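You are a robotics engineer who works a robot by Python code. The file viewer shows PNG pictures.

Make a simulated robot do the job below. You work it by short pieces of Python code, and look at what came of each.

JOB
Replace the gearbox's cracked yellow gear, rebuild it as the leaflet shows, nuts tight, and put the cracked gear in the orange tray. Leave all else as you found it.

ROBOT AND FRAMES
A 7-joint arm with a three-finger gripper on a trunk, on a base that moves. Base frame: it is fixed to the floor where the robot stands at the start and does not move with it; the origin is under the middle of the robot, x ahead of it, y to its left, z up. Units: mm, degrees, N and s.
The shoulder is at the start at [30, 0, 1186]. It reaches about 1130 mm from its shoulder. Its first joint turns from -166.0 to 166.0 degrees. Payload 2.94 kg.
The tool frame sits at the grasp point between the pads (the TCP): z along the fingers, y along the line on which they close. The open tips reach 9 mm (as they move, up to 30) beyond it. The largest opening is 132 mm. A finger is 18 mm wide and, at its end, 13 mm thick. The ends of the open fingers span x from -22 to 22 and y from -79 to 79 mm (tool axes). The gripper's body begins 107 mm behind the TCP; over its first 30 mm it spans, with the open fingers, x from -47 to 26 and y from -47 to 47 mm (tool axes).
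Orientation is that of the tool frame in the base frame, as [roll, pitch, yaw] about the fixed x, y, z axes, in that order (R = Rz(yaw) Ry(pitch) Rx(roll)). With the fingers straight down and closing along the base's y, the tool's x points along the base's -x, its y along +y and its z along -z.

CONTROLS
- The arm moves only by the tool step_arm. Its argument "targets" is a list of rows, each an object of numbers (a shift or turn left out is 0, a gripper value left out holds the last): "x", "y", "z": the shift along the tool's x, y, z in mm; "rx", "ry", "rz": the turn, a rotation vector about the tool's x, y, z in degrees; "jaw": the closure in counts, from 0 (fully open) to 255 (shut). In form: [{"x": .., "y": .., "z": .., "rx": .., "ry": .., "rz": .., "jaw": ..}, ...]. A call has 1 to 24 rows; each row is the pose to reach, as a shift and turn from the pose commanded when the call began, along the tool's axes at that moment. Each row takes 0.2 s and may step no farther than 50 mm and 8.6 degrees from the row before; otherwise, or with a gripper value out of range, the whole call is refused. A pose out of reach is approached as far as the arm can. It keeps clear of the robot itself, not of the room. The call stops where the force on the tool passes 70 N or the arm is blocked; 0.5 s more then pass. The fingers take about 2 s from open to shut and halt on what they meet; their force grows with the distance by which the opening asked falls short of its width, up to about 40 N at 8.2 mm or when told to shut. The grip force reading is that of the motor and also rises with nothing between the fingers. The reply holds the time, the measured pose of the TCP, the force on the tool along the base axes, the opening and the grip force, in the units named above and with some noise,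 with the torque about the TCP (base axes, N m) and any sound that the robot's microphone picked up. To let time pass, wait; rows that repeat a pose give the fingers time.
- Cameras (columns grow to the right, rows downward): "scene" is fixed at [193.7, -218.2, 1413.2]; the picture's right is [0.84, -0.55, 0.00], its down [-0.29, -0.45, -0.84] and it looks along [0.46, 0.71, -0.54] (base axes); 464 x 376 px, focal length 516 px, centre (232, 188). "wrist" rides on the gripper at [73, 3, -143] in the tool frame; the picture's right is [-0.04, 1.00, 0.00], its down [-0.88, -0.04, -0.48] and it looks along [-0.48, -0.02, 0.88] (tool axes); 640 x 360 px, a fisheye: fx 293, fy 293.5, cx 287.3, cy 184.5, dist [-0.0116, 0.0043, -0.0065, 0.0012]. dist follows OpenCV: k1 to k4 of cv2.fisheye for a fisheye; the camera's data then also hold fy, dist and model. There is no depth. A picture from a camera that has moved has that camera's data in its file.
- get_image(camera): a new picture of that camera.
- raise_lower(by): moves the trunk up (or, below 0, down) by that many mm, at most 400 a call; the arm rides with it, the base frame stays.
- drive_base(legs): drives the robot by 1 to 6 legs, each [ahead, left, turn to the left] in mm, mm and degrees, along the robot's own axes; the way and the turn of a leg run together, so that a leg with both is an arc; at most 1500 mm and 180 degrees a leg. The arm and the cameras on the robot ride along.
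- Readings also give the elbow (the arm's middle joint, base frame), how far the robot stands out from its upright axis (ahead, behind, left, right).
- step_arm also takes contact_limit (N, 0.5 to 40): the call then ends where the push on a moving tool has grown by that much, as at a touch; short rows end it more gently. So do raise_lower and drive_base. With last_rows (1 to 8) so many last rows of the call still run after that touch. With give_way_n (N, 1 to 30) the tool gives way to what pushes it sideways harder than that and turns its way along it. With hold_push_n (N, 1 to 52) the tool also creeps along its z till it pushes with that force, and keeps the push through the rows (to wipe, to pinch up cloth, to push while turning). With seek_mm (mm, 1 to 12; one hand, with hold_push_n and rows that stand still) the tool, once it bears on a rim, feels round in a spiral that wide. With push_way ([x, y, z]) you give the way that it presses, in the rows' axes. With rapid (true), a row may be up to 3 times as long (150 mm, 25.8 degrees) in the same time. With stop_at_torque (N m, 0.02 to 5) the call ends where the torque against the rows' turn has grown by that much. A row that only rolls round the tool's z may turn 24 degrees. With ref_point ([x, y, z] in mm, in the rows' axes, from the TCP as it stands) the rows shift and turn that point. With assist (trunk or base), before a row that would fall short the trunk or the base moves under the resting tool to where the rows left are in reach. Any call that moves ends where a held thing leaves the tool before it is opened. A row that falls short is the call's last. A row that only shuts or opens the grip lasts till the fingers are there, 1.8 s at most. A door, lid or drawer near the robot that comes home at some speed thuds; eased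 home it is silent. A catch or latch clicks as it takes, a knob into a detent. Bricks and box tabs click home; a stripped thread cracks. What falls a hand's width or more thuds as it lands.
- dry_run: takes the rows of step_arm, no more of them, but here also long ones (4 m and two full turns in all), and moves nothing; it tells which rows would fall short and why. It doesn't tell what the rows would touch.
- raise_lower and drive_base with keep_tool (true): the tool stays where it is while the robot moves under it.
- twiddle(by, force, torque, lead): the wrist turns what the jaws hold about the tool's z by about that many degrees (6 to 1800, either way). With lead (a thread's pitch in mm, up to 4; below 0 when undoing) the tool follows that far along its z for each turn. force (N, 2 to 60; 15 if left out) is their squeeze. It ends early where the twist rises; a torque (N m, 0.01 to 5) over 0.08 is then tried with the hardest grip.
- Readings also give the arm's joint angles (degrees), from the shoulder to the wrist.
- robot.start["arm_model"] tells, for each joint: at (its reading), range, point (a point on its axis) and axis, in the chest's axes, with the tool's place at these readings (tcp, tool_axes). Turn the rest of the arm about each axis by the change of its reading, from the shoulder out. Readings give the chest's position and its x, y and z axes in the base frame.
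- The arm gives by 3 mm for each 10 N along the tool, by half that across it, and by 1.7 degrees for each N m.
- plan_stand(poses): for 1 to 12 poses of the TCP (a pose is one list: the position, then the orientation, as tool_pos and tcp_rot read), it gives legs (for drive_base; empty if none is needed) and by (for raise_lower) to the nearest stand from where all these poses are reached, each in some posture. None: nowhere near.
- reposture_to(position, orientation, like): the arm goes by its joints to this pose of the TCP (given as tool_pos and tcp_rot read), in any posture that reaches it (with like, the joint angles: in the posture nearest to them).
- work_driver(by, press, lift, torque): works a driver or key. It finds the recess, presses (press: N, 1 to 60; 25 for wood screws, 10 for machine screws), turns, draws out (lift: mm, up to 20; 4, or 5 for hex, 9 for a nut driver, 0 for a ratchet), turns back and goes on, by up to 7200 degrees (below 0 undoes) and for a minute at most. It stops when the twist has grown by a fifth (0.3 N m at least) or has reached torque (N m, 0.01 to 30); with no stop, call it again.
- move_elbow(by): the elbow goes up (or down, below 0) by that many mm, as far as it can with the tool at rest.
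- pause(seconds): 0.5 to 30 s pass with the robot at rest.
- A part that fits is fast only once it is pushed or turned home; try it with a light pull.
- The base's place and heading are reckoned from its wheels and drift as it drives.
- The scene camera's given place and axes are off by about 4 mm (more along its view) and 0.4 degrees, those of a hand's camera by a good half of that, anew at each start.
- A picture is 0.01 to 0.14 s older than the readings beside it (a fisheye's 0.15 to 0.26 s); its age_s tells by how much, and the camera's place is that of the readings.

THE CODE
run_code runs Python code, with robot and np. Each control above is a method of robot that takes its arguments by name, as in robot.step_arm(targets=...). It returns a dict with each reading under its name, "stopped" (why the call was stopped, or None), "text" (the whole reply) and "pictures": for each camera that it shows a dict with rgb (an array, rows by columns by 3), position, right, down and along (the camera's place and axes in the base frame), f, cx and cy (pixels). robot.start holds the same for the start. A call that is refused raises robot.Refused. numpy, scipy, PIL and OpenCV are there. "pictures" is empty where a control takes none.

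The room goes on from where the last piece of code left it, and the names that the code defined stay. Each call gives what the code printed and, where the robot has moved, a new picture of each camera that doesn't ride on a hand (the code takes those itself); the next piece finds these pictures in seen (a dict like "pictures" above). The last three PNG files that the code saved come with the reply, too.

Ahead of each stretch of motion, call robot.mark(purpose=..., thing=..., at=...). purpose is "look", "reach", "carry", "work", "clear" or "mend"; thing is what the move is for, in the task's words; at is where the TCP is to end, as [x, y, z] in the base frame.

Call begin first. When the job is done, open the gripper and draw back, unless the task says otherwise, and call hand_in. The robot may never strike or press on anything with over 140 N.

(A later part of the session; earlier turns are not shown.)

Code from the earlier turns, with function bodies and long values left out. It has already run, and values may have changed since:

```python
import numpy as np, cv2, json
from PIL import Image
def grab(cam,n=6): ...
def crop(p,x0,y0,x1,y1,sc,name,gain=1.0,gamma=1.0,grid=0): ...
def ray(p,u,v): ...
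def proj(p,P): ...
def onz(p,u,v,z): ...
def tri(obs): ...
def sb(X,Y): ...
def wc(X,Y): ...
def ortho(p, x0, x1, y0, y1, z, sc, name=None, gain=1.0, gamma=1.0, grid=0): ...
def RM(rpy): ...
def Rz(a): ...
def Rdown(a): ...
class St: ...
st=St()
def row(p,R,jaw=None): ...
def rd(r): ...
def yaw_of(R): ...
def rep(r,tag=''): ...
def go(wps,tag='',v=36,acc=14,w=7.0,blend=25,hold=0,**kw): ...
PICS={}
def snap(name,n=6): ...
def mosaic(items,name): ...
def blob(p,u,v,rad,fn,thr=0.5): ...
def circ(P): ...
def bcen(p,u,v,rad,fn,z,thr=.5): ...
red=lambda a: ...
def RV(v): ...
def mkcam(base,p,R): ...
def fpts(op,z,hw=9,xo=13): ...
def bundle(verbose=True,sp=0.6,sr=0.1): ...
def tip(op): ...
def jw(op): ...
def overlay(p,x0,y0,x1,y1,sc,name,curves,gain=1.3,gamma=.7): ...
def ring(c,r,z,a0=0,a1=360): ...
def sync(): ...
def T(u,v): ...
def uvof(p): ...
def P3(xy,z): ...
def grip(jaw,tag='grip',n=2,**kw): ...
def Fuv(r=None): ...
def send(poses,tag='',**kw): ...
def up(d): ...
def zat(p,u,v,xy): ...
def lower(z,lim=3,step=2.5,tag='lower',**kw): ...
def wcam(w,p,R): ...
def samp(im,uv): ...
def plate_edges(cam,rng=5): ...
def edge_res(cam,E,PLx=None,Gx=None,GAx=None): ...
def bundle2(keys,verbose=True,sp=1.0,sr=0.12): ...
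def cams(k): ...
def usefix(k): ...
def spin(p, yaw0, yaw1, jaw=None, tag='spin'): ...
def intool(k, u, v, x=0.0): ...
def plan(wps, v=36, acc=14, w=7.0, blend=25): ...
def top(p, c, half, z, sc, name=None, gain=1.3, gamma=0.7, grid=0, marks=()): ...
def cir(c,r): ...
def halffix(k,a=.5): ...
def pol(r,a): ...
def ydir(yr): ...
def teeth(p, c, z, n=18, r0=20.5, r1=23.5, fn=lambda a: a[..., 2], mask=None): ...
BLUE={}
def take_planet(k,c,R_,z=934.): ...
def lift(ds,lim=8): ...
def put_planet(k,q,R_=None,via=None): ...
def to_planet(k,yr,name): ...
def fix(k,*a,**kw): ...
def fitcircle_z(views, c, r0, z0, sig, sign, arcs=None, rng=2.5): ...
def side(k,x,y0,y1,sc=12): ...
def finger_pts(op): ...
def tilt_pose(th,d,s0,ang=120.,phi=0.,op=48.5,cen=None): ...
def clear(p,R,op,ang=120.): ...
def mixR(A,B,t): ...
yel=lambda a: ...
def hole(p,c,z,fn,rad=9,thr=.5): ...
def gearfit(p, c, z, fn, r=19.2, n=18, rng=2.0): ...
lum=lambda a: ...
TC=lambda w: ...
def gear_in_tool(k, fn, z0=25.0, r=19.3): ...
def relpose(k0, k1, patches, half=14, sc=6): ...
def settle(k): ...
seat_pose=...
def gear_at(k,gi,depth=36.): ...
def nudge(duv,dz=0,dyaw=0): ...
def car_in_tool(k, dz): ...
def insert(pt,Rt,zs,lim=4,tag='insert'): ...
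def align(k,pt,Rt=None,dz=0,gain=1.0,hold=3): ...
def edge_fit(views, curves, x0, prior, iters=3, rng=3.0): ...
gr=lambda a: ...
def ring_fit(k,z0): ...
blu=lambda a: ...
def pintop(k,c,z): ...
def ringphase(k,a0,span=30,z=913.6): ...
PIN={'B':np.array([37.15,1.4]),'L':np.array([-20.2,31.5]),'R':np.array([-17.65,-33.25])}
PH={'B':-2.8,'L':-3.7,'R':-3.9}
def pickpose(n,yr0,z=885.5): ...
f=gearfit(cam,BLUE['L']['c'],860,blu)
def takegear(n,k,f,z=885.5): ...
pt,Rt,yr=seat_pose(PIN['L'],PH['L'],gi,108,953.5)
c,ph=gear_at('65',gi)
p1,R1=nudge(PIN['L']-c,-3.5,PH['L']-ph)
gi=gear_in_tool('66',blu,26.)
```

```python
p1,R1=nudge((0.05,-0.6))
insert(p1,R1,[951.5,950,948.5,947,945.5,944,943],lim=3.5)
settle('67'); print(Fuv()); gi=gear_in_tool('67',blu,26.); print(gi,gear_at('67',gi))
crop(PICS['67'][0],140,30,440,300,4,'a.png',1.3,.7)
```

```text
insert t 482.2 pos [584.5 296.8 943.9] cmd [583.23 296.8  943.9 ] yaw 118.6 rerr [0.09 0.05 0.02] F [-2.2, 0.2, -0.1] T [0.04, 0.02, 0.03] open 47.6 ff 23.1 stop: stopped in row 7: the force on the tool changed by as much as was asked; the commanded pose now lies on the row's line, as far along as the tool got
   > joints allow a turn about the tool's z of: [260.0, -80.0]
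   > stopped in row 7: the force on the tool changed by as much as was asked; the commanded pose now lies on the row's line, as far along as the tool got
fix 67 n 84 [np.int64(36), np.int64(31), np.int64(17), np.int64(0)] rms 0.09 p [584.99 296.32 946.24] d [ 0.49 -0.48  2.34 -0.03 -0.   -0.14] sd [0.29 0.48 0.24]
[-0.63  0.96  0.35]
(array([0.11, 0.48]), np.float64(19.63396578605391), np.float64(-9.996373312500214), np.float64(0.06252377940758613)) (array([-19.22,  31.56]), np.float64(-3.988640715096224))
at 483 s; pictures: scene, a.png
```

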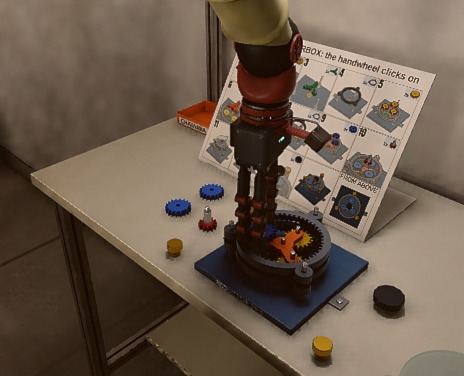

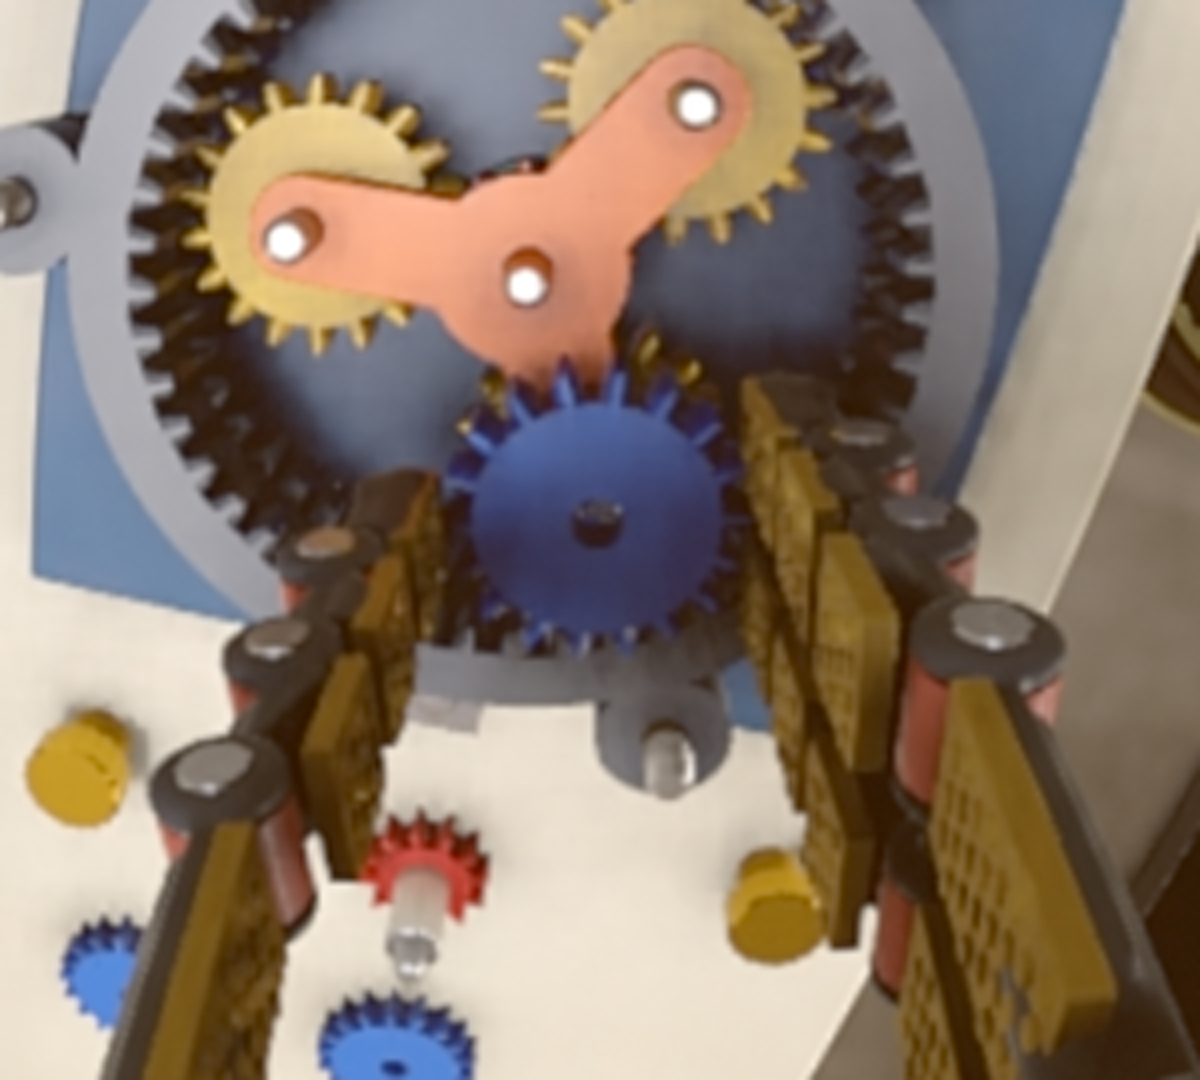

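```python
for n,z in (('B',911.8),('R',911.8)): print(n,pintop('67',PIN[n],z)[0],PIN[n])
print('C',pintop('67',np.zeros(2),910.2)[0])
ks=[k for k in PICS if 47.7<PICS[k][0]['open']<47.9 and abs(yaw_of(PICS[k][0]['tR'])%360-121.3)<1.5]; 
for k in list(PICS)[-32:-16]: print(k,PICS[k][0]['open'],round(yaw_of(PICS[k][0]['tR']),1),PICS[k][0]['tp'],PICS[k][0].get('fp'))
a=np.hstack([crop(PICS[k][0],270,140,310,180,12,'t.png',2,.6) for k in ['66','67']]); 
s=cams('67')[1]; c=proj(s,np.array([P3(T(*PIN['L']),915)]))[0]; x0,y0=int(c[0]-30),int(c[1]-24)
b=np.hstack([crop(PICS[k][1],x0,y0,x0+60,y0+48,8,'t.png',1.6,.6) for k in ['66','67']])
Image.fromarray(np.vstack([a,b])).save('a.png')
```

```text
B [37.31  0.21] [37.15  1.4 ]
R [-18.28 -33.26] [-17.65 -33.25]
C [-0.23 -0.18]
37 53.8 -48.6 [595.4 285.1 911.2] [595.78 284.46 912.23]
38 48.3 -48.8 [595.  285.1 911.4] [595.53 284.37 912.31]
39 48.3 -48.8 [595.2 285.7 937.4] [595.39 285.05 936.83]
40 48.3 -107.1 [807.6 -21.2 886.4] [806.79 -21.57 886.4 ]
41 60.6 -89.8 [765.6  73.5 913.1] [765.63  76.33 913.08]
42 60.6 -89.8 [766.   71.7 885.9] [765.73  73.69 886.32]
43 47.8 -90.3 [765.9  71.4 886.2] None
44 47.8 -58.2 [584.3 292.8 931. ] [583.69 293.98 930.99]
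45 47.8 -58.9 [584.1 295.1 926.5] [584.33 295.65 927.25]
46 47.8 -58.9 [585.3 294.9 922.9] [584.53 295.46 923.34]
47 56.3 -58.9 [586.1 295.3 923.4] [585.16 295.71 923.47]
48 73.7 43.2 [797.  168.8 920.1] [796.68 169.51 920.94]
49 62.2 43.2 [796.2 169.7 892.3] None
50 62.2 43.3 [601.1 281.5 956.7] [598.93 280.64 957.55]
51 62.2 43.4 [601.3 280.6 954.4] [600.81 279.53 954.7 ]
52 62.2 43.4 [600.9 280.  955.2] [600.27 280.28 954.94]
at 483 s; pictures: t.png, a.png
```

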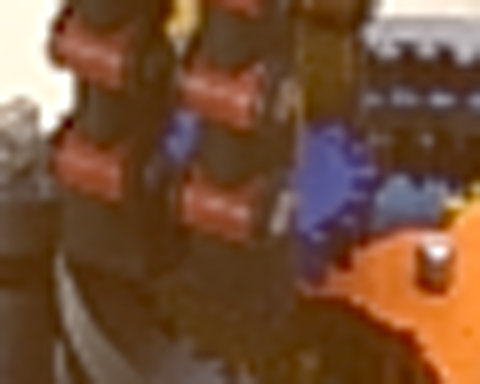

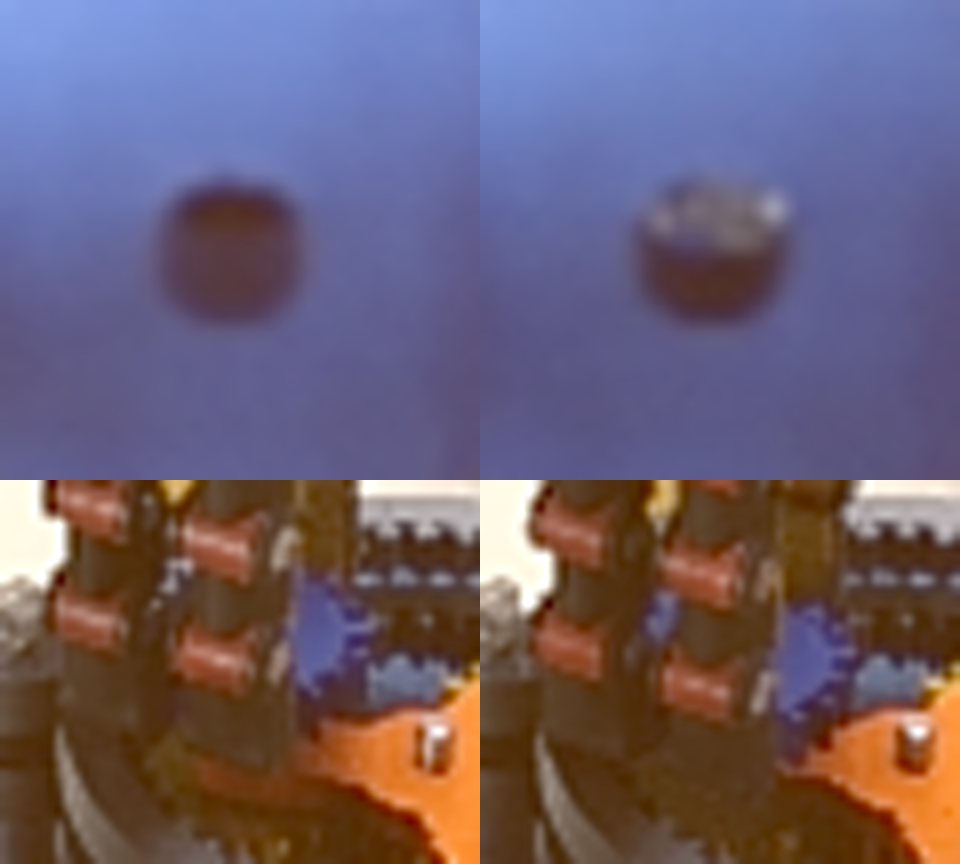

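```python
robot.mark(purpose="clear",thing="blue gear",at=[float(st.p[0]),float(st.p[1]),975])
send([(st.p,st.R,jw(56))]*2,'open'); snap('68'); fix('68')
def seated(k,n,z=912.5,fn=None):
    w=cams(k)[0]; f=gearfit(w,PIN[n],z,fn or blu); print(n,'gear',f); return f
seated('68','L')
for n,z in (('B',911.8),('R',911.8)): print(n,pintop('68',PIN[n],z)[0],PIN[n])
crop(PICS['68'][0],140,30,440,300,4,'a.png',1.3,.7)
```

```text
open t 483.6 pos [585.3 296.1 945.3] cmd [583.23 296.8  943.9 ] yaw 118.5 rerr [ 0.04  0.14 -0.08] F [-0.7, 0.8, 0.9] T [0.0, -0.01, -0.03] open 56.7 ff 0.1 stop: None
   > mean force: [-0.13, 0.39, 0.12]
   > joints allow a turn about the tool's z of: [260.0, -80.0]
fix 68 n 86 [np.int64(36), np.int64(31), np.int64(18), np.int64(1)] rms 0.10 p [585.16 295.54 946.37] d [-0.14 -0.56  1.07 -0.01 -0.04 -0.08] sd [0.28 0.4  0.22]
L gear (array([-19.93,  31.94]), np.float64(19.64403797642356), np.float64(-4.172064983455124), np.float64(0.05663003708702874))
B [37.33  1.  ] [37.15  1.4 ]
R [-17.75 -33.32] [-17.65 -33.25]
at 484 s; pictures: scene, a.png
```

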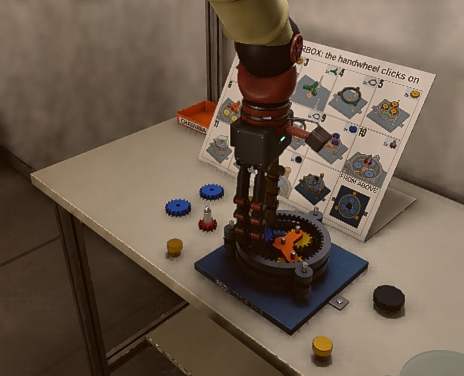

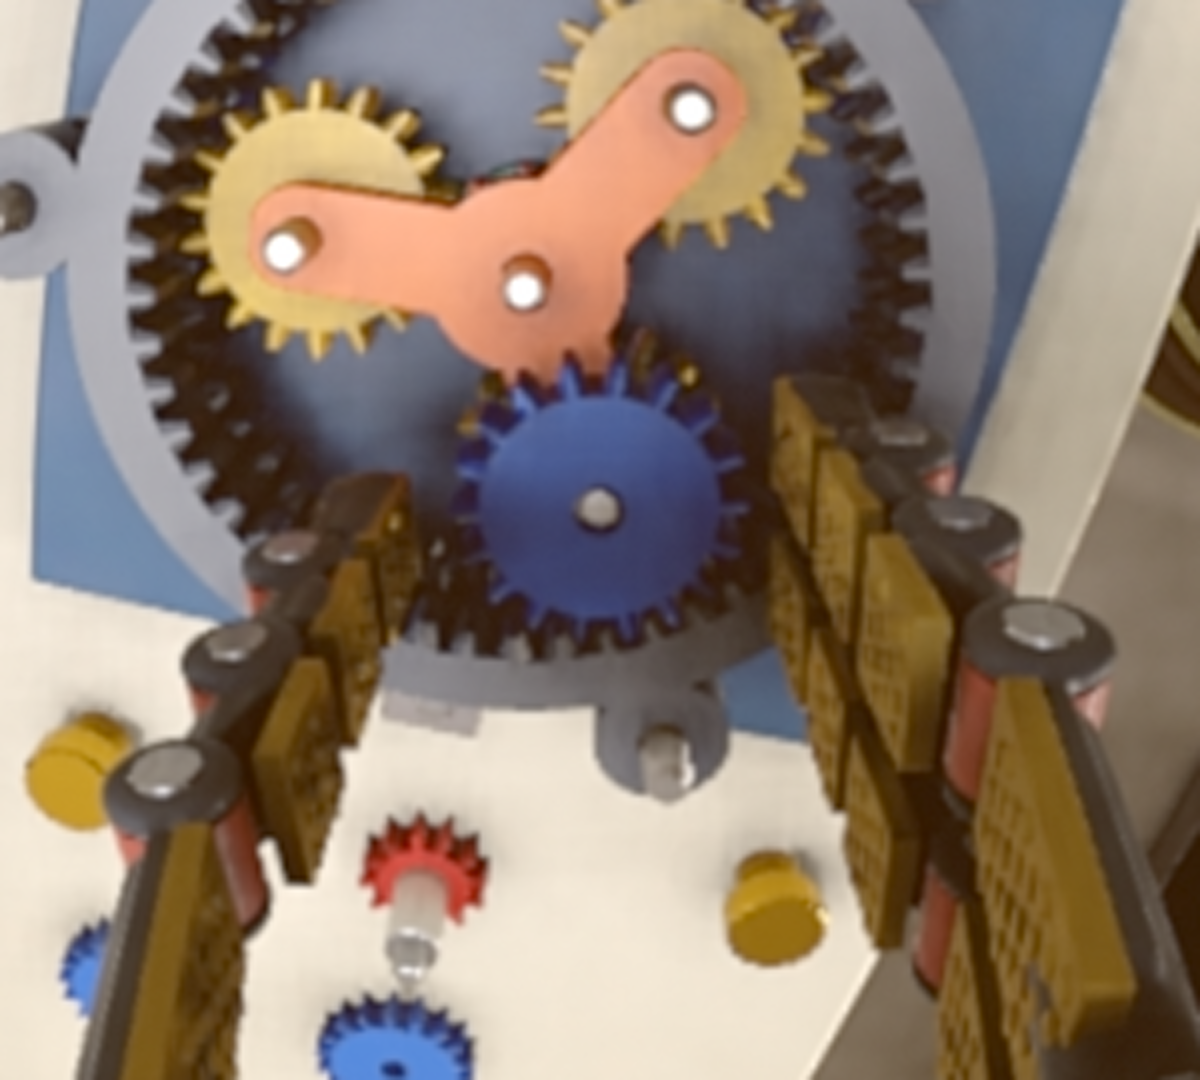

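```python
PIN['B']=np.array([37.25,1.1]); PIN['R']=np.array([-17.75,-33.25]); PIN['L']=np.array([-19.95,31.7]); PH['B']=-2.2; PH['R']=-3.7
pg,Rg,yr=pickpose('R',70); print(pg,yr)
robot.mark(purpose="reach",thing="blue gear",at=[float(x) for x in pg])
go([(P3(st.p,978),st.R,None),(P3(T(-12,175),968),mixR(st.R,Rg,.75),jw(60)),(P3(pg,925),Rg,None),(P3(pg,897),Rg,None)],'toR',blend=20,hold=3)
snap('69'); w=PICS['69'][0]; cam=wcam(w,w['tp'],w['tR'])
f=gearfit(cam,BLUE['R']['c'],860,blu); print(f, uvof(st.mp),uvof(st.p),uvof(pg))
ok=np.hypot(*(f[0]-BLUE['R']['c']))<3.5 and f[3]<.2
if ok: gi=takegear('R','69',f)
crop(PICS['69g' if ok else '69'][0],0,0,640,360,2,'a.png',1.3,.7)
```

```text
[550.95 506.04 885.5 ] 70.25159663738503
toR t 486.5 pos [552.8 505.9 898.7] cmd [550.95 506.04 897.  ] yaw 82.9 rerr [ 0.07 -0.21  0.2 ] F [0.5, 0.7, -0.1] T [0.0, 0.01, 0.0] open 59.6 ff 0.1 stop: None
   > mean force: [-0.13, 0.17, -0.23]
   > joints allow a turn about the tool's z of: [210.0, -130.0]
(array([ -8.15, 243.97]), np.float64(19.692843422372462), np.float64(0.5106751983014814), np.float64(0.10083030873252596)) [ -5.03 243.35] [ -6.8  243.88] [ -6.8  243.88]
down t 487.3 pos [550.  504.7 886.7] cmd [548.51 505.88 885.5 ] yaw 82.9 rerr [ 0.07 -0.21  0.2 ] F [0.2, 0.2, -0.1] T [0.01, 0.01, -0.03] open 59.6 ff 0.1 stop: None
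   > joints allow a turn about the tool's z of: [210.0, -130.0]
grip t 488.8 pos [549.7 504.2 886.8] cmd [548.51 505.88 885.5 ] yaw 82.9 rerr [-0.01 -0.1   0.2 ] F [0.3, -0.4, 0.8] T [0.0, 0.0, -0.05] open 47.4 ff 23.9 stop: None
   > mean force: [-0.11, 0.01, 0.25]
   > joints allow a turn about the tool's z of: [210.0, -130.0]
gi (array([1.04, 0.53]), np.float64(19.348325263297465), np.float64(9.86461328088447), np.float64(0.04939740683663274)) depth~ 27.69177590604295
at 489 s; pictures: scene, a.png
```

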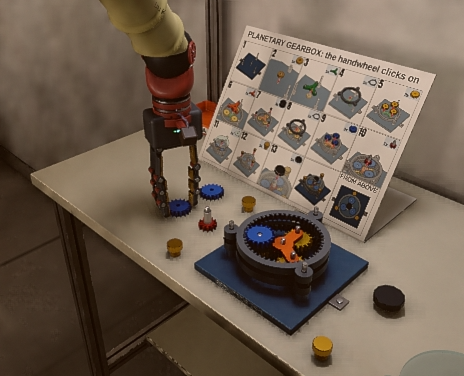

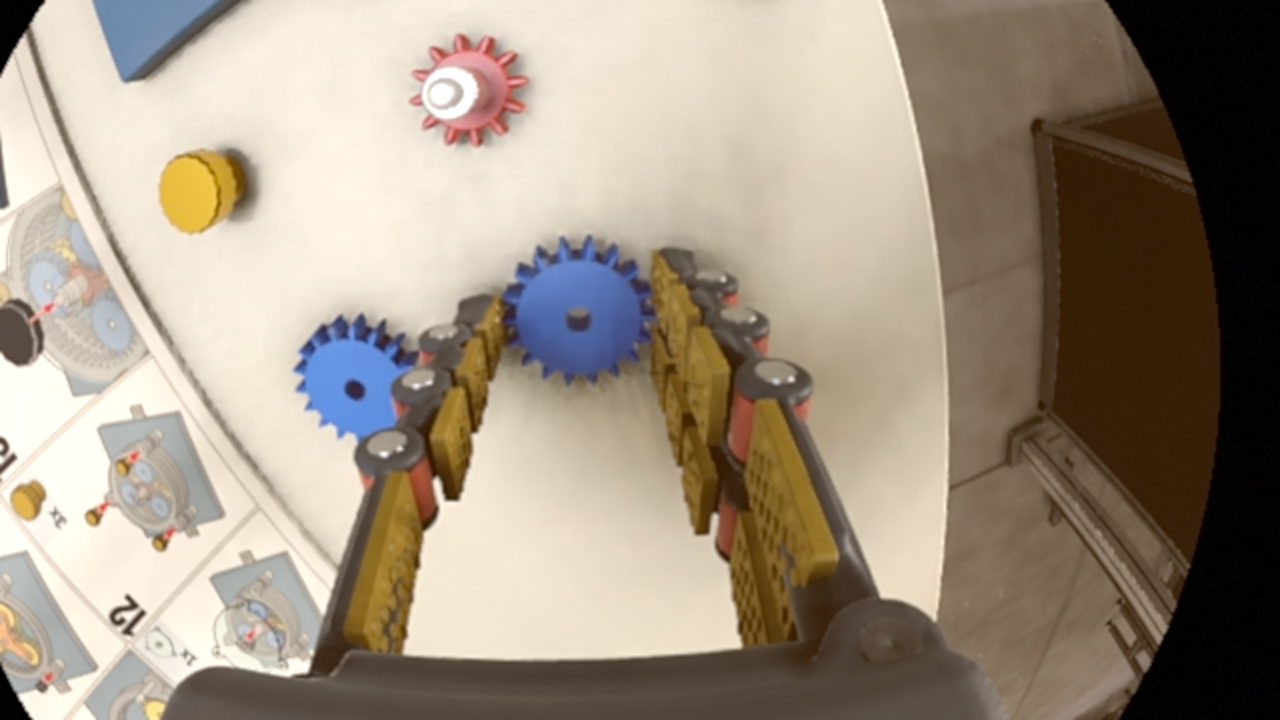

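```python
D=27.1; gi=gear_in_tool('69g',blu,D)
pt,Rt,yr=seat_pose(PIN['R'],PH['R'],gi,66,953.5); print(pt,yr,gi)
robot.mark(purpose="carry",thing="blue gear",at=[float(pt[0]),float(pt[1]),945.3])
go([(up(62),st.R,None),(P3(T(-10,150),978),Rt,None),(P3(pt,980),Rt,None),(P3(pt,957),Rt,None)],'carryR',blend=20,hold=3)
snap('70'); fix('70'); gi=gear_in_tool('70',blu,D); print(gi,gear_at('70',gi,D+10),PIN['R'],PH['R'])
print('B',pintop('70',PIN['B'],911.8)[0],PIN['B'],'C',pintop('70',np.zeros(2),910.2)[0]); seated('70','L')
crop(PICS['70'][0],0,0,640,360,2,'a.png',1.3,.7)
```

```text
[600.59 233.3  953.5 ] 66.41389383236017 (array([0.35, 0.53]), np.float64(19.534503420891998), np.float64(9.886106167639829), np.float64(0.05721558158151652))
carryR t 492.1 pos [602.3 233.5 957. ] cmd [600.59 233.3  957.  ] yaw 79.0 rerr [ 0.1  -0.02  0.14] F [0.4, -0.7, -0.8] T [-0.05, 0.02, -0.01] open 47.4 ff 23.9 stop: None
   > mean force: [0.03, -0.01, -0.22]
   > joints allow a turn about the tool's z of: [230.0, -110.0]
fix 70 n 130 [np.int64(33), np.int64(50), np.int64(8), np.int64(39)] rms 0.05 p [601.15 232.73 958.31] d [-1.15 -0.77  1.31 -0.   -0.03 -0.09] sd [0.32 0.26 0.23]
(array([0.32, 0.45]), np.float64(19.492607782522402), np.float64(9.85823425922647), np.float64(0.08255086191150163)) (array([-17.2 , -33.88]), np.float64(-3.685355092367388)) [-17.75 -33.25] -3.7
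B [37.3   0.91] [37.25  1.1 ] C [-0.23 -0.35]
L gear (array([-19.58,  32.37]), np.float64(19.91890230614189), np.float64(-5.2473816123278825), np.float64(0.18068894119084966))
at 492 s; pictures: scene, a.png
```

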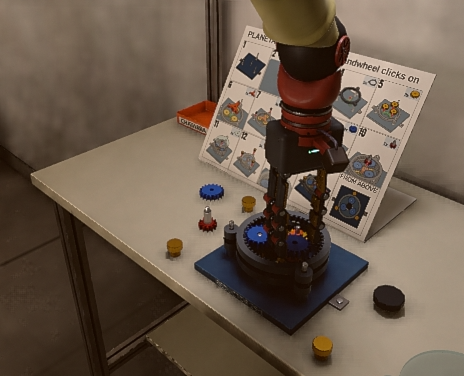

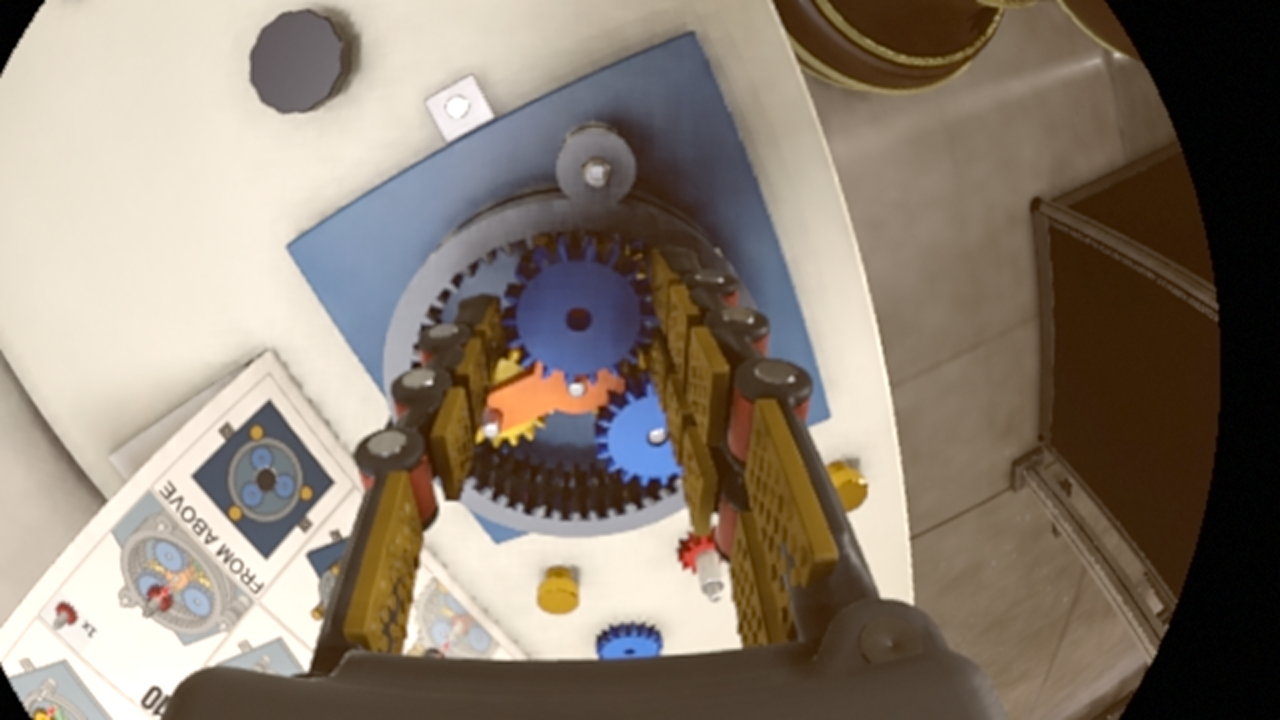

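```python
p1,R1=nudge((-0.5,0.45),-4.5)
send([(p1,R1,None)]*4,'align'); snap('71'); fix('71'); gi=gear_in_tool('71',blu,D); c,ph=gear_at('71',gi,D+10); print(c,ph)
oB=pintop('71',PIN['B'],911.8)[0]-PIN['B']; oC=pintop('71',np.zeros(2),910.2)[0]-[-.3,-.1]; print(oB,oC)
e=PIN['R']+(oB+oC)/2-c; print('err',e)
if np.hypot(*e)<1.3:
    p1,R1=nudge(e*.7)
    insert(p1,R1,[951,949.5,948,946.5,945,943.8,942.6],lim=3.5)
    settle('72'); print(Fuv()); gi=gear_in_tool('72',blu,D); print(gi,gear_at('72',gi,D+10))
    print('B',pintop('72',PIN['B'],911.8)[0])
    crop(PICS['72'][0],210,90,370,230,6,'a.png',1.6,.6)
```

```text
align t 493.0 pos [601.1 232.1 953.1] cmd [600.01 233.63 952.5 ] yaw 79.0 rerr [ 0.08 -0.12  0.14] F [-0.8, 0.1, -0.9] T [0.02, 0.01, 0.02] open 47.4 ff 23.6 stop: None
   > mean force: [0.1, -0.1, -0.37]
   > joints allow a turn about the tool's z of: [230.0, -110.0]
fix 71 n 135 [np.int64(33), np.int64(51), np.int64(9), np.int64(42)] rms 0.06 p [600.68 232.8  954.02] d [-0.42  0.7   0.92  0.02 -0.02 -0.11] sd [0.29 0.24 0.22]
[-17.59 -33.68] -3.7096743278574706
[-0.26 -0.12] [-0.22 -0.24]
err [-0.4   0.25]
insert t 495.2 pos [601.1 234.3 946. ] cmd [599.69 233.74 946.  ] yaw 79.0 rerr [ 0.1  -0.02  0.14] F [0.8, 0.9, -0.5] T [0.0, 0.03, -0.03] open 47.4 ff 23.6 stop: stopped in row 7: the force on the tool changed by as much as was asked; the commanded pose now lies on the row's line, as far along as the tool got
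   > joints allow a turn about the tool's z of: [230.0, -110.0]
   > stopped in row 7: the force on the tool changed by as much as was asked; the commanded pose now lies on the row's line, as far along as the tool got
fix 72 n 127 [np.int64(31), np.int64(48), np.int64(8), np.int64(40)] rms 0.05 p [601.11 233.3  946.18] d [ 0.11 -0.9   0.18 -0.01 -0.04 -0.11] sd [0.29 0.23 0.22]
[ 0.3  -0.17  0.13]
(array([0.35, 0.39]), np.float64(19.517504562803666), np.float64(9.840226726210979), np.float64(0.13578468046476289)) (array([-17.08, -33.38]), np.float64(-3.7224294659373953))
B [37.2   1.14]
at 496 s; pictures: scene, a.png
```

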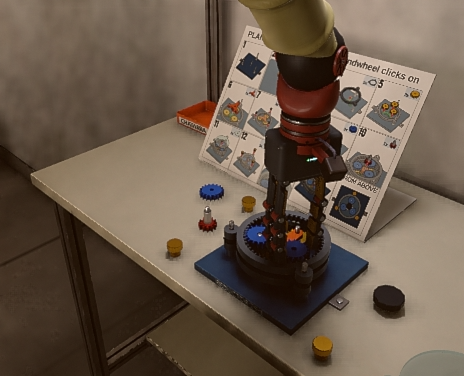

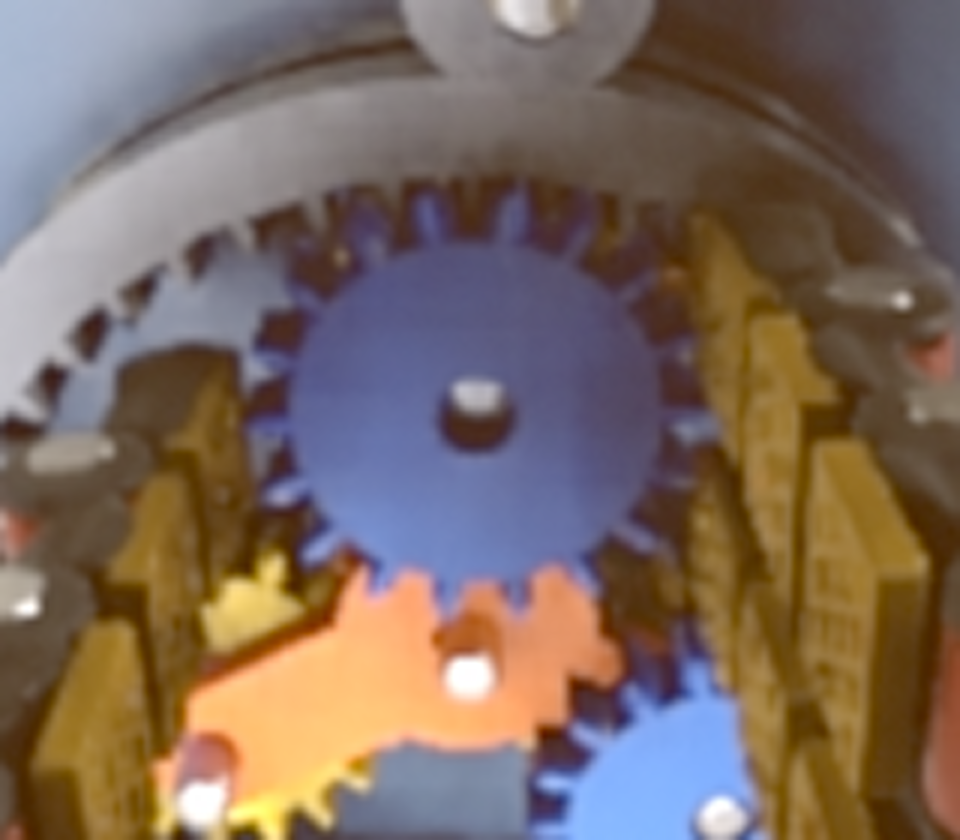

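```python
robot.mark(purpose="clear",thing="blue gear",at=[float(st.p[0]),float(st.p[1]),975])
send([(st.p,st.R,jw(56))]*2,'open'); snap('73'); fix('73')
seated('73','R')
print('B',pintop('73',PIN['B'],911.8)[0],'C',pintop('73',np.zeros(2),910.2)[0])
print([ringphase('73',a,20) for a in (0,30,60,240,270)])
crop(PICS['73'][0],190,80,400,280,5,'a.png',1.4,.6)
```

```text
open t 496.6 pos [599.8 232.9 946.3] cmd [599.69 233.74 946.  ] yaw 79.0 rerr [ 0.1  -0.02  0.14] F [-0.1, 0.6, 0.5] T [0.0, 0.0, -0.02] open 56.6 ff 0.0 stop: None
   > mean force: [-0.06, 0.18, -0.1]
   > joints allow a turn about the tool's z of: [230.0, -110.0]
fix 73 n 102 [np.int64(30), np.int64(31), np.int64(4), np.int64(37)] rms 0.04 p [600.04 233.05 946.36] d [ 0.24  0.15  0.06 -0.    0.   -0.09] sd [0.32 0.26 0.26]
R gear (array([-17.25, -33.11]), np.float64(19.63530231018804), np.float64(-3.5432868484204216), np.float64(0.07198050777110687))
B [37.38  1.06] C [-0.48 -0.25]
[(np.float64(-0.71), np.float64(1.8)), (np.float64(0.17), np.float64(10.5)), (np.float64(0.07), np.float64(10.8)), (np.float64(0.29), np.float64(0.6)), (np.float64(0.49), np.float64(2.9))]
at 497 s; pictures: scene, a.png
```

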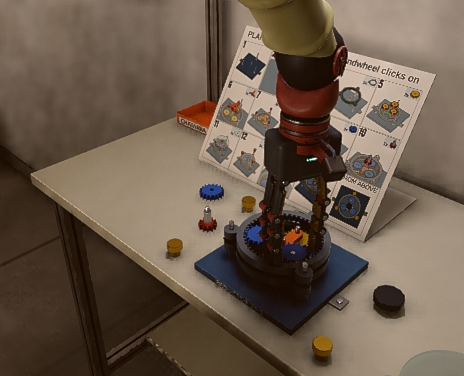

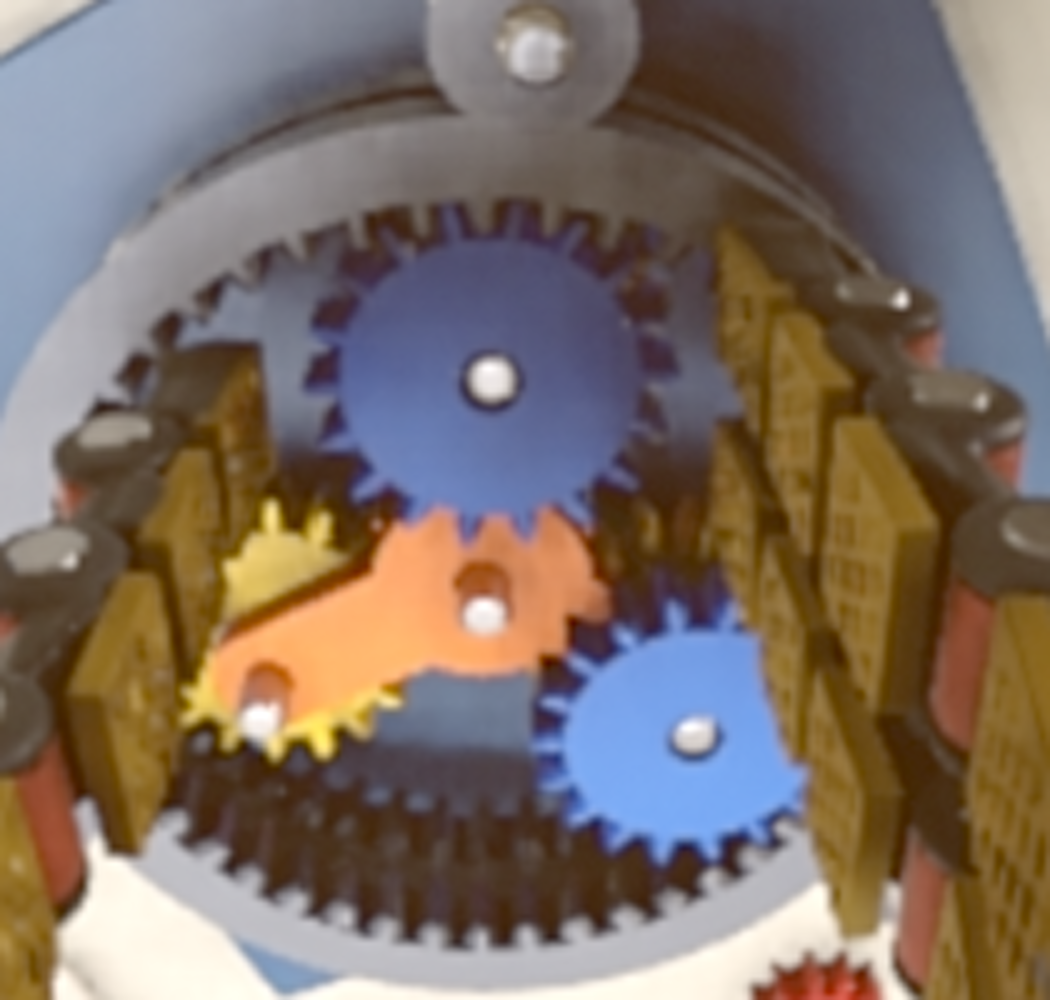

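```python
PIN['B']=np.array([37.3,1.1]); PIN['R']=np.array([-17.4,-33.15]); PH['B']=-2.3
pg,Rg,yr=pickpose('B',10); print(pg,yr)
robot.mark(purpose="reach",thing="blue gear",at=[float(x) for x in pg])
go([(P3(st.p,976),st.R,None),(P3(T(48,160),968),mixR(st.R,Rg,.8),jw(60)),(P3(pg,925),Rg,None),(P3(pg,897),Rg,None)],'toB',blend=20,hold=3)
snap('74'); w=PICS['74'][0]; cam=wcam(w,w['tp'],w['tR'])
f=gearfit(cam,BLUE['B']['c'],860,blu); print(f, uvof(st.mp),uvof(st.p),uvof(pg))
ok=np.hypot(*(f[0]-BLUE['B']['c']))<3.5 and f[3]<.2
if ok: gi=takegear('B','74',f)
crop(PICS['74g' if ok else '74'][0],0,0,640,360,2,'a.png',1.3,.7)
```

```text
[631.07 516.36 885.5 ] 10.225123977398994
toB t 500.1 pos [632.7 516.6 896.3] cmd [631.07 516.36 897.  ] yaw 22.8 rerr [0.   0.   0.12] F [-0.1, 0.1, 0.0] T [0.0, 0.01, -0.02] open 60.2 ff 0.0 stop: None
   > mean force: [-0.06, 0.55, -0.1]
   > joints allow a turn about the tool's z of: [150.0, -190.0]
(array([ 73.4 , 237.43]), np.float64(19.436983406213013), np.float64(0.47830846302493424), np.float64(0.04661271984323889)) [ 75.3  236.57] [ 73.66 236.69] [ 73.66 236.69]
down t 501.0 pos [630.2 515.8 884.3] cmd [629.32 516.1  885.5 ] yaw 22.8 rerr [0.   0.   0.12] F [0.0, -1.5, 0.9] T [0.0, 0.02, -0.02] open 60.2 ff 0.1 stop: None
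   > joints allow a turn about the tool's z of: [150.0, -190.0]
grip t 502.7 pos [631.3 515.9 884.2] cmd [629.32 516.1  885.5 ] yaw 22.8 rerr [-0.13  0.05  0.12] F [0.3, 0.5, 1.0] T [0.01, 0.0, -0.01] open 47.6 ff 23.4 stop: None
   > mean force: [-0.12, 0.03, 0.25]
   > joints allow a turn about the tool's z of: [150.0, -190.0]
gi (array([-0.95,  0.44]), np.float64(19.43247887075282), np.float64(9.755491381722358), np.float64(0.10138091766398283)) depth~ 26.95258412299802
at 503 s; pictures: scene, a.png
```

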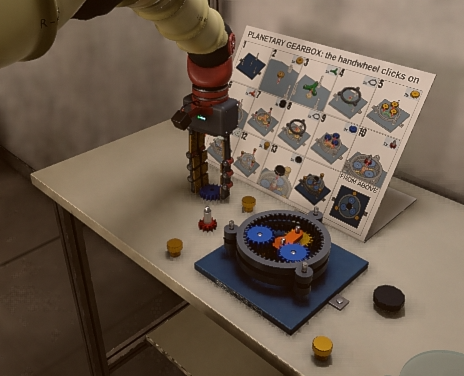

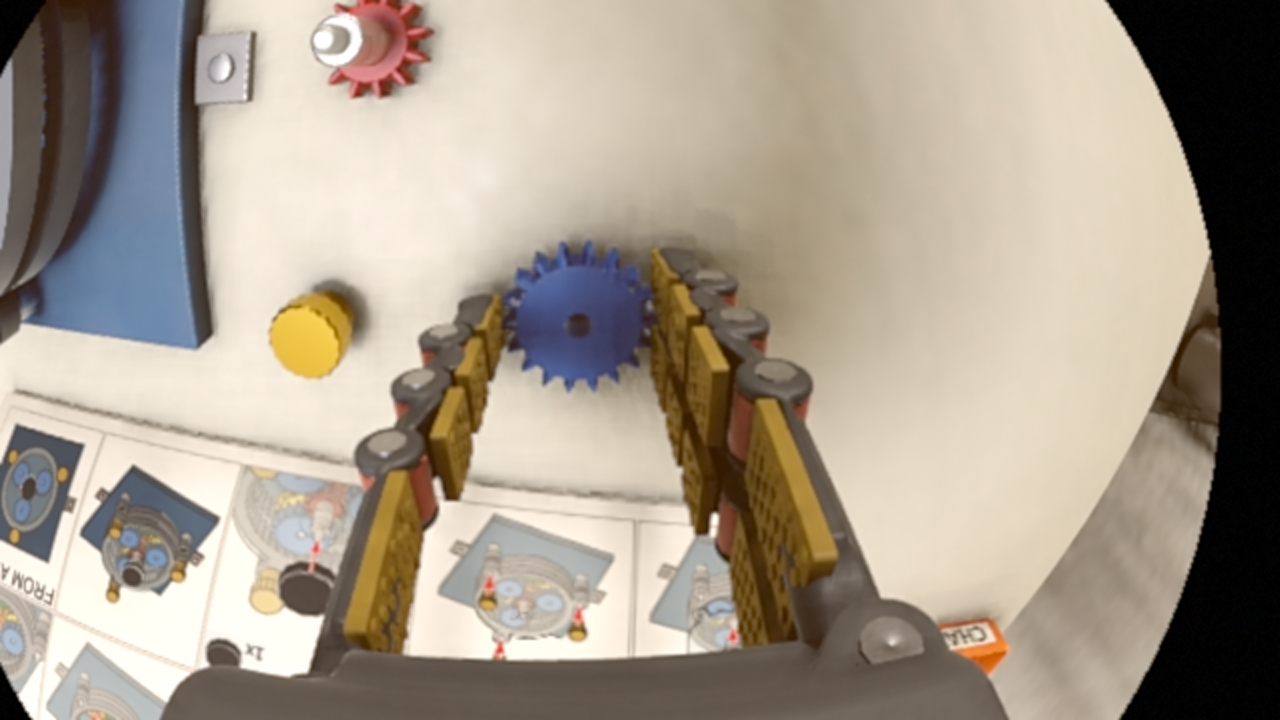

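```python
D=26.0; gi=gear_in_tool('74g',blu,D)
pt,Rt,yr=seat_pose(PIN['B'],PH['B'],gi,8,953.5); print(pt,yr,gi)
robot.mark(purpose="carry",thing="blue gear",at=[float(pt[0]),float(pt[1]),945.3])
go([(up(50),st.R,None),(P3(T(55,140),975),Rt,None),(P3(pt,977),Rt,None),(P3(pt,955.5),Rt,None)],'carryB',blend=20,hold=3)
snap('75'); fix('75'); gi=gear_in_tool('75',blu,D); print(gi,gear_at('75',gi,D+10),PIN['B'],PH['B'])
print('L',pintop('75',PIN['L'],911.8)[0],PIN['L'],'R',pintop('75',PIN['R'],911.8)[0],PIN['R'],'C',pintop('75',np.zeros(2),910.2)[0])
seated('75','L'); seated('75','R')
crop(PICS['75'][0],140,30,440,300,4,'a.png',1.3,.7)
```

```text
[645.41 277.68 953.5 ] 7.934125358227853 (array([-1.16,  0.41]), np.float64(19.4624050446665), np.float64(9.765874641772147), np.float64(0.12675813382963597))
carryB t 505.8 pos [648.8 276.6 954.6] cmd [645.41 277.68 955.5 ] yaw 20.3 rerr [ 0.03 -0.09 -0.08] F [-0.3, 0.0, -1.1] T [0.02, -0.03, 0.0] open 47.6 ff 23.1 stop: None
   > mean force: [0.07, -0.12, -0.6]
   > joints allow a turn about the tool's z of: [160.0, -170.0]
fix 75 n 65 [np.int64(6), np.int64(0), np.int64(29), np.int64(30)] rms 0.08 p [646.19 277.12 954.83] d [-2.61  0.52  0.23 -0.02  0.03 -0.  ] sd [0.5  0.33 0.19]
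(array([-1.15,  0.51]), np.float64(19.601509509330054), np.float64(9.364104652482178), np.float64(0.09535485382481212)) (array([37.96,  0.48]), np.float64(-2.790392758429281)) [37.3  1.1] -2.3
L [-20.04  31.54] [-19.95  31.7 ] R [-17.49 -32.9 ] [-17.4  -33.15] C [-0.41  0.21]
L gear (array([-19.99,  31.83]), np.float64(19.691257755567353), np.float64(-4.192193558559908), np.float64(0.09307961816259969))
R gear (array([-17.32, -33.08]), np.float64(19.69916093979986), np.float64(-3.15807423495436), np.float64(0.07366873177174327))
at 506 s; pictures: scene, a.png
```

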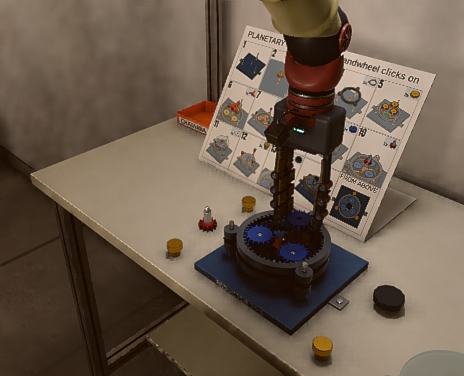

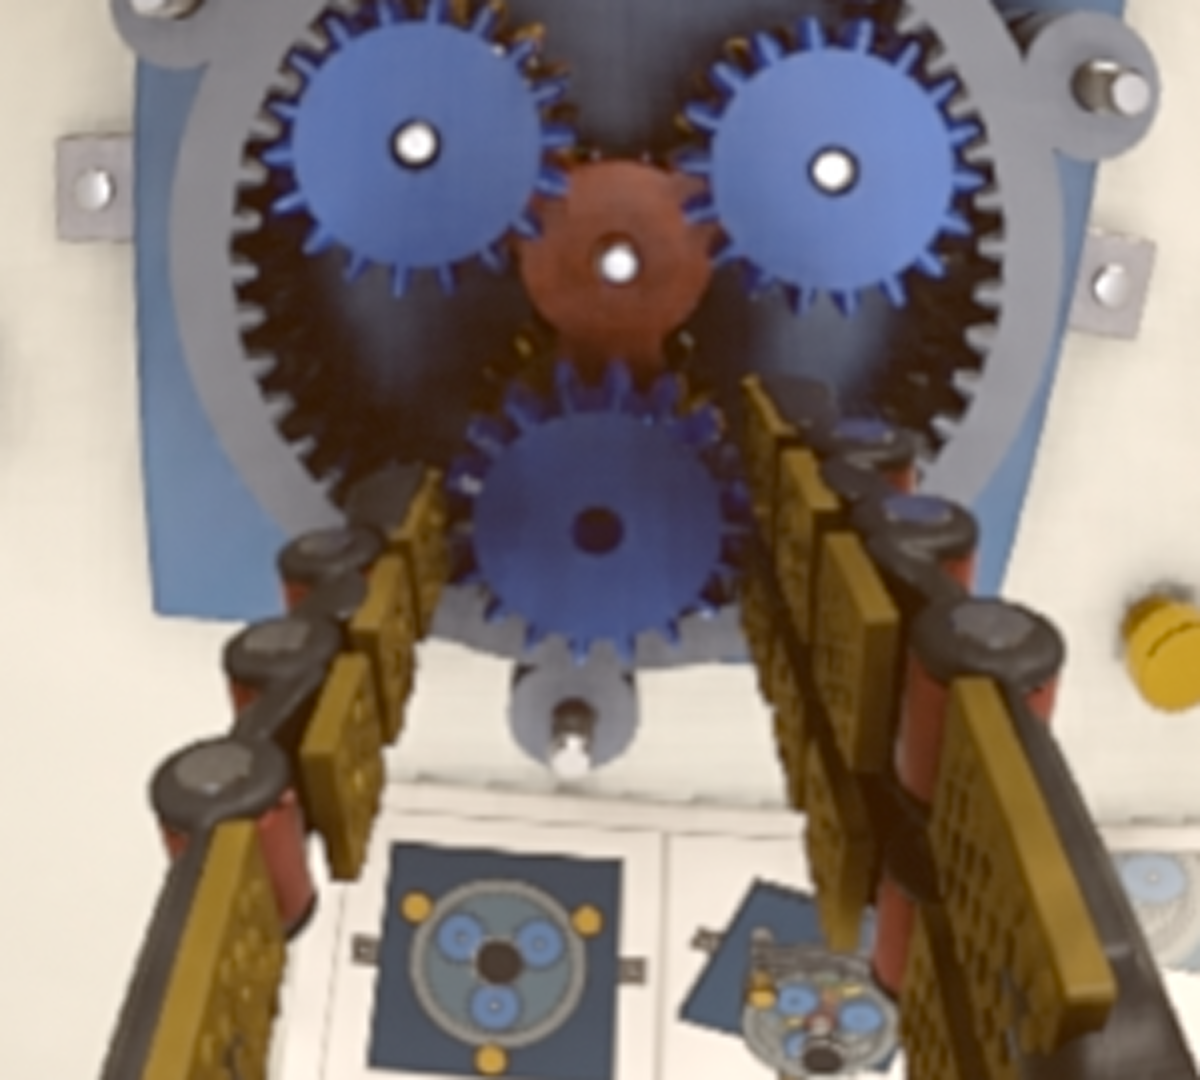

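```python
def pinB(k):
    L_=pintop(k,PIN['L'],911.8)[0]; R__=pintop(k,PIN['R'],911.8)[0]; d=(L_-R__)/np.linalg.norm(L_-R__)
    return (L_+R__)/2+55.9*np.array([d[1],-d[0]])
b=pinB('75'); print(b)
p1,R1=nudge(b-gear_at('75',gi,D+10)[0],-2.5)
send([(p1,R1,None)]*4,'align'); snap('76'); fix('76'); gi=gear_in_tool('76',blu,D); c,ph=gear_at('76',gi,D+10); print(gi,c,ph)
e=pinB('76')-c; print('err',e)
if np.hypot(*e)<1.3:
    p1,R1=nudge(e*.7)
    insert(p1,R1,[951.5,950,948.5,947,945.6,944.4,943.2],lim=3.5)
    settle('77'); print(Fuv()); gi=gear_in_tool('77',blu,D); print(gi,gear_at('77',gi,D+10),pinB('77'))
    crop(PICS['77'][0],210,90,370,230,6,'a.png',1.8,.6)
```

```text
[37.09  1.53]
align t 506.7 pos [647.3 277.2 951.6] cmd [644.34 278.52 953.  ] yaw 20.3 rerr [ 0.03 -0.09 -0.08] F [-0.5, -0.3, 0.9] T [0.0, 0.0, -0.01] open 47.6 ff 23.6 stop: None
   > mean force: [0.02, 0.29, 0.02]
   > joints allow a turn about the tool's z of: [160.0, -170.0]
fix 76 n 64 [np.int64(5), np.int64(0), np.int64(30), np.int64(29)] rms 0.08 p [645.56 278.91 952.34] d [-1.74  1.71  0.74  0.04  0.02 -0.05] sd [0.49 0.34 0.19]
(array([-1.18,  0.46]), np.float64(19.566472563358854), np.float64(9.589093435198045), np.float64(0.05105244603161907)) [37.77  2.35] -2.607345006187966
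err [-0.48 -1.03]
insert t 508.9 pos [646.  277.5 944.9] cmd [644.17 277.74 944.9 ] yaw 20.3 rerr [ 0.16 -0.15 -0.08] F [0.5, 0.0, -0.1] T [0.03, -0.05, 0.03] open 47.6 ff 23.1 stop: stopped in row 7: the force on the tool changed by as much as was asked; the commanded pose now lies on the row's line, as far along as the tool got
   > joints allow a turn about the tool's z of: [160.0, -170.0]
   > stopped in row 7: the force on the tool changed by as much as was asked; the commanded pose now lies on the row's line, as far along as the tool got
fix 77 n 60 [np.int64(6), np.int64(0), np.int64(25), np.int64(29)] rms 0.08 p [644.86 277.69 945.52] d [-0.94  0.19  0.62  0.    0.06 -0.05] sd [0.48 0.31 0.2 ]
[0.52 0.06 0.08]
(array([-1.21,  0.54]), np.float64(19.58362617867408), np.float64(9.66244158562276), np.float64(0.08171152978664331)) (array([36.89,  1.39]), np.float64(-2.5341020182789755)) [36.63  1.44]
at 509 s; pictures: scene, a.png
```

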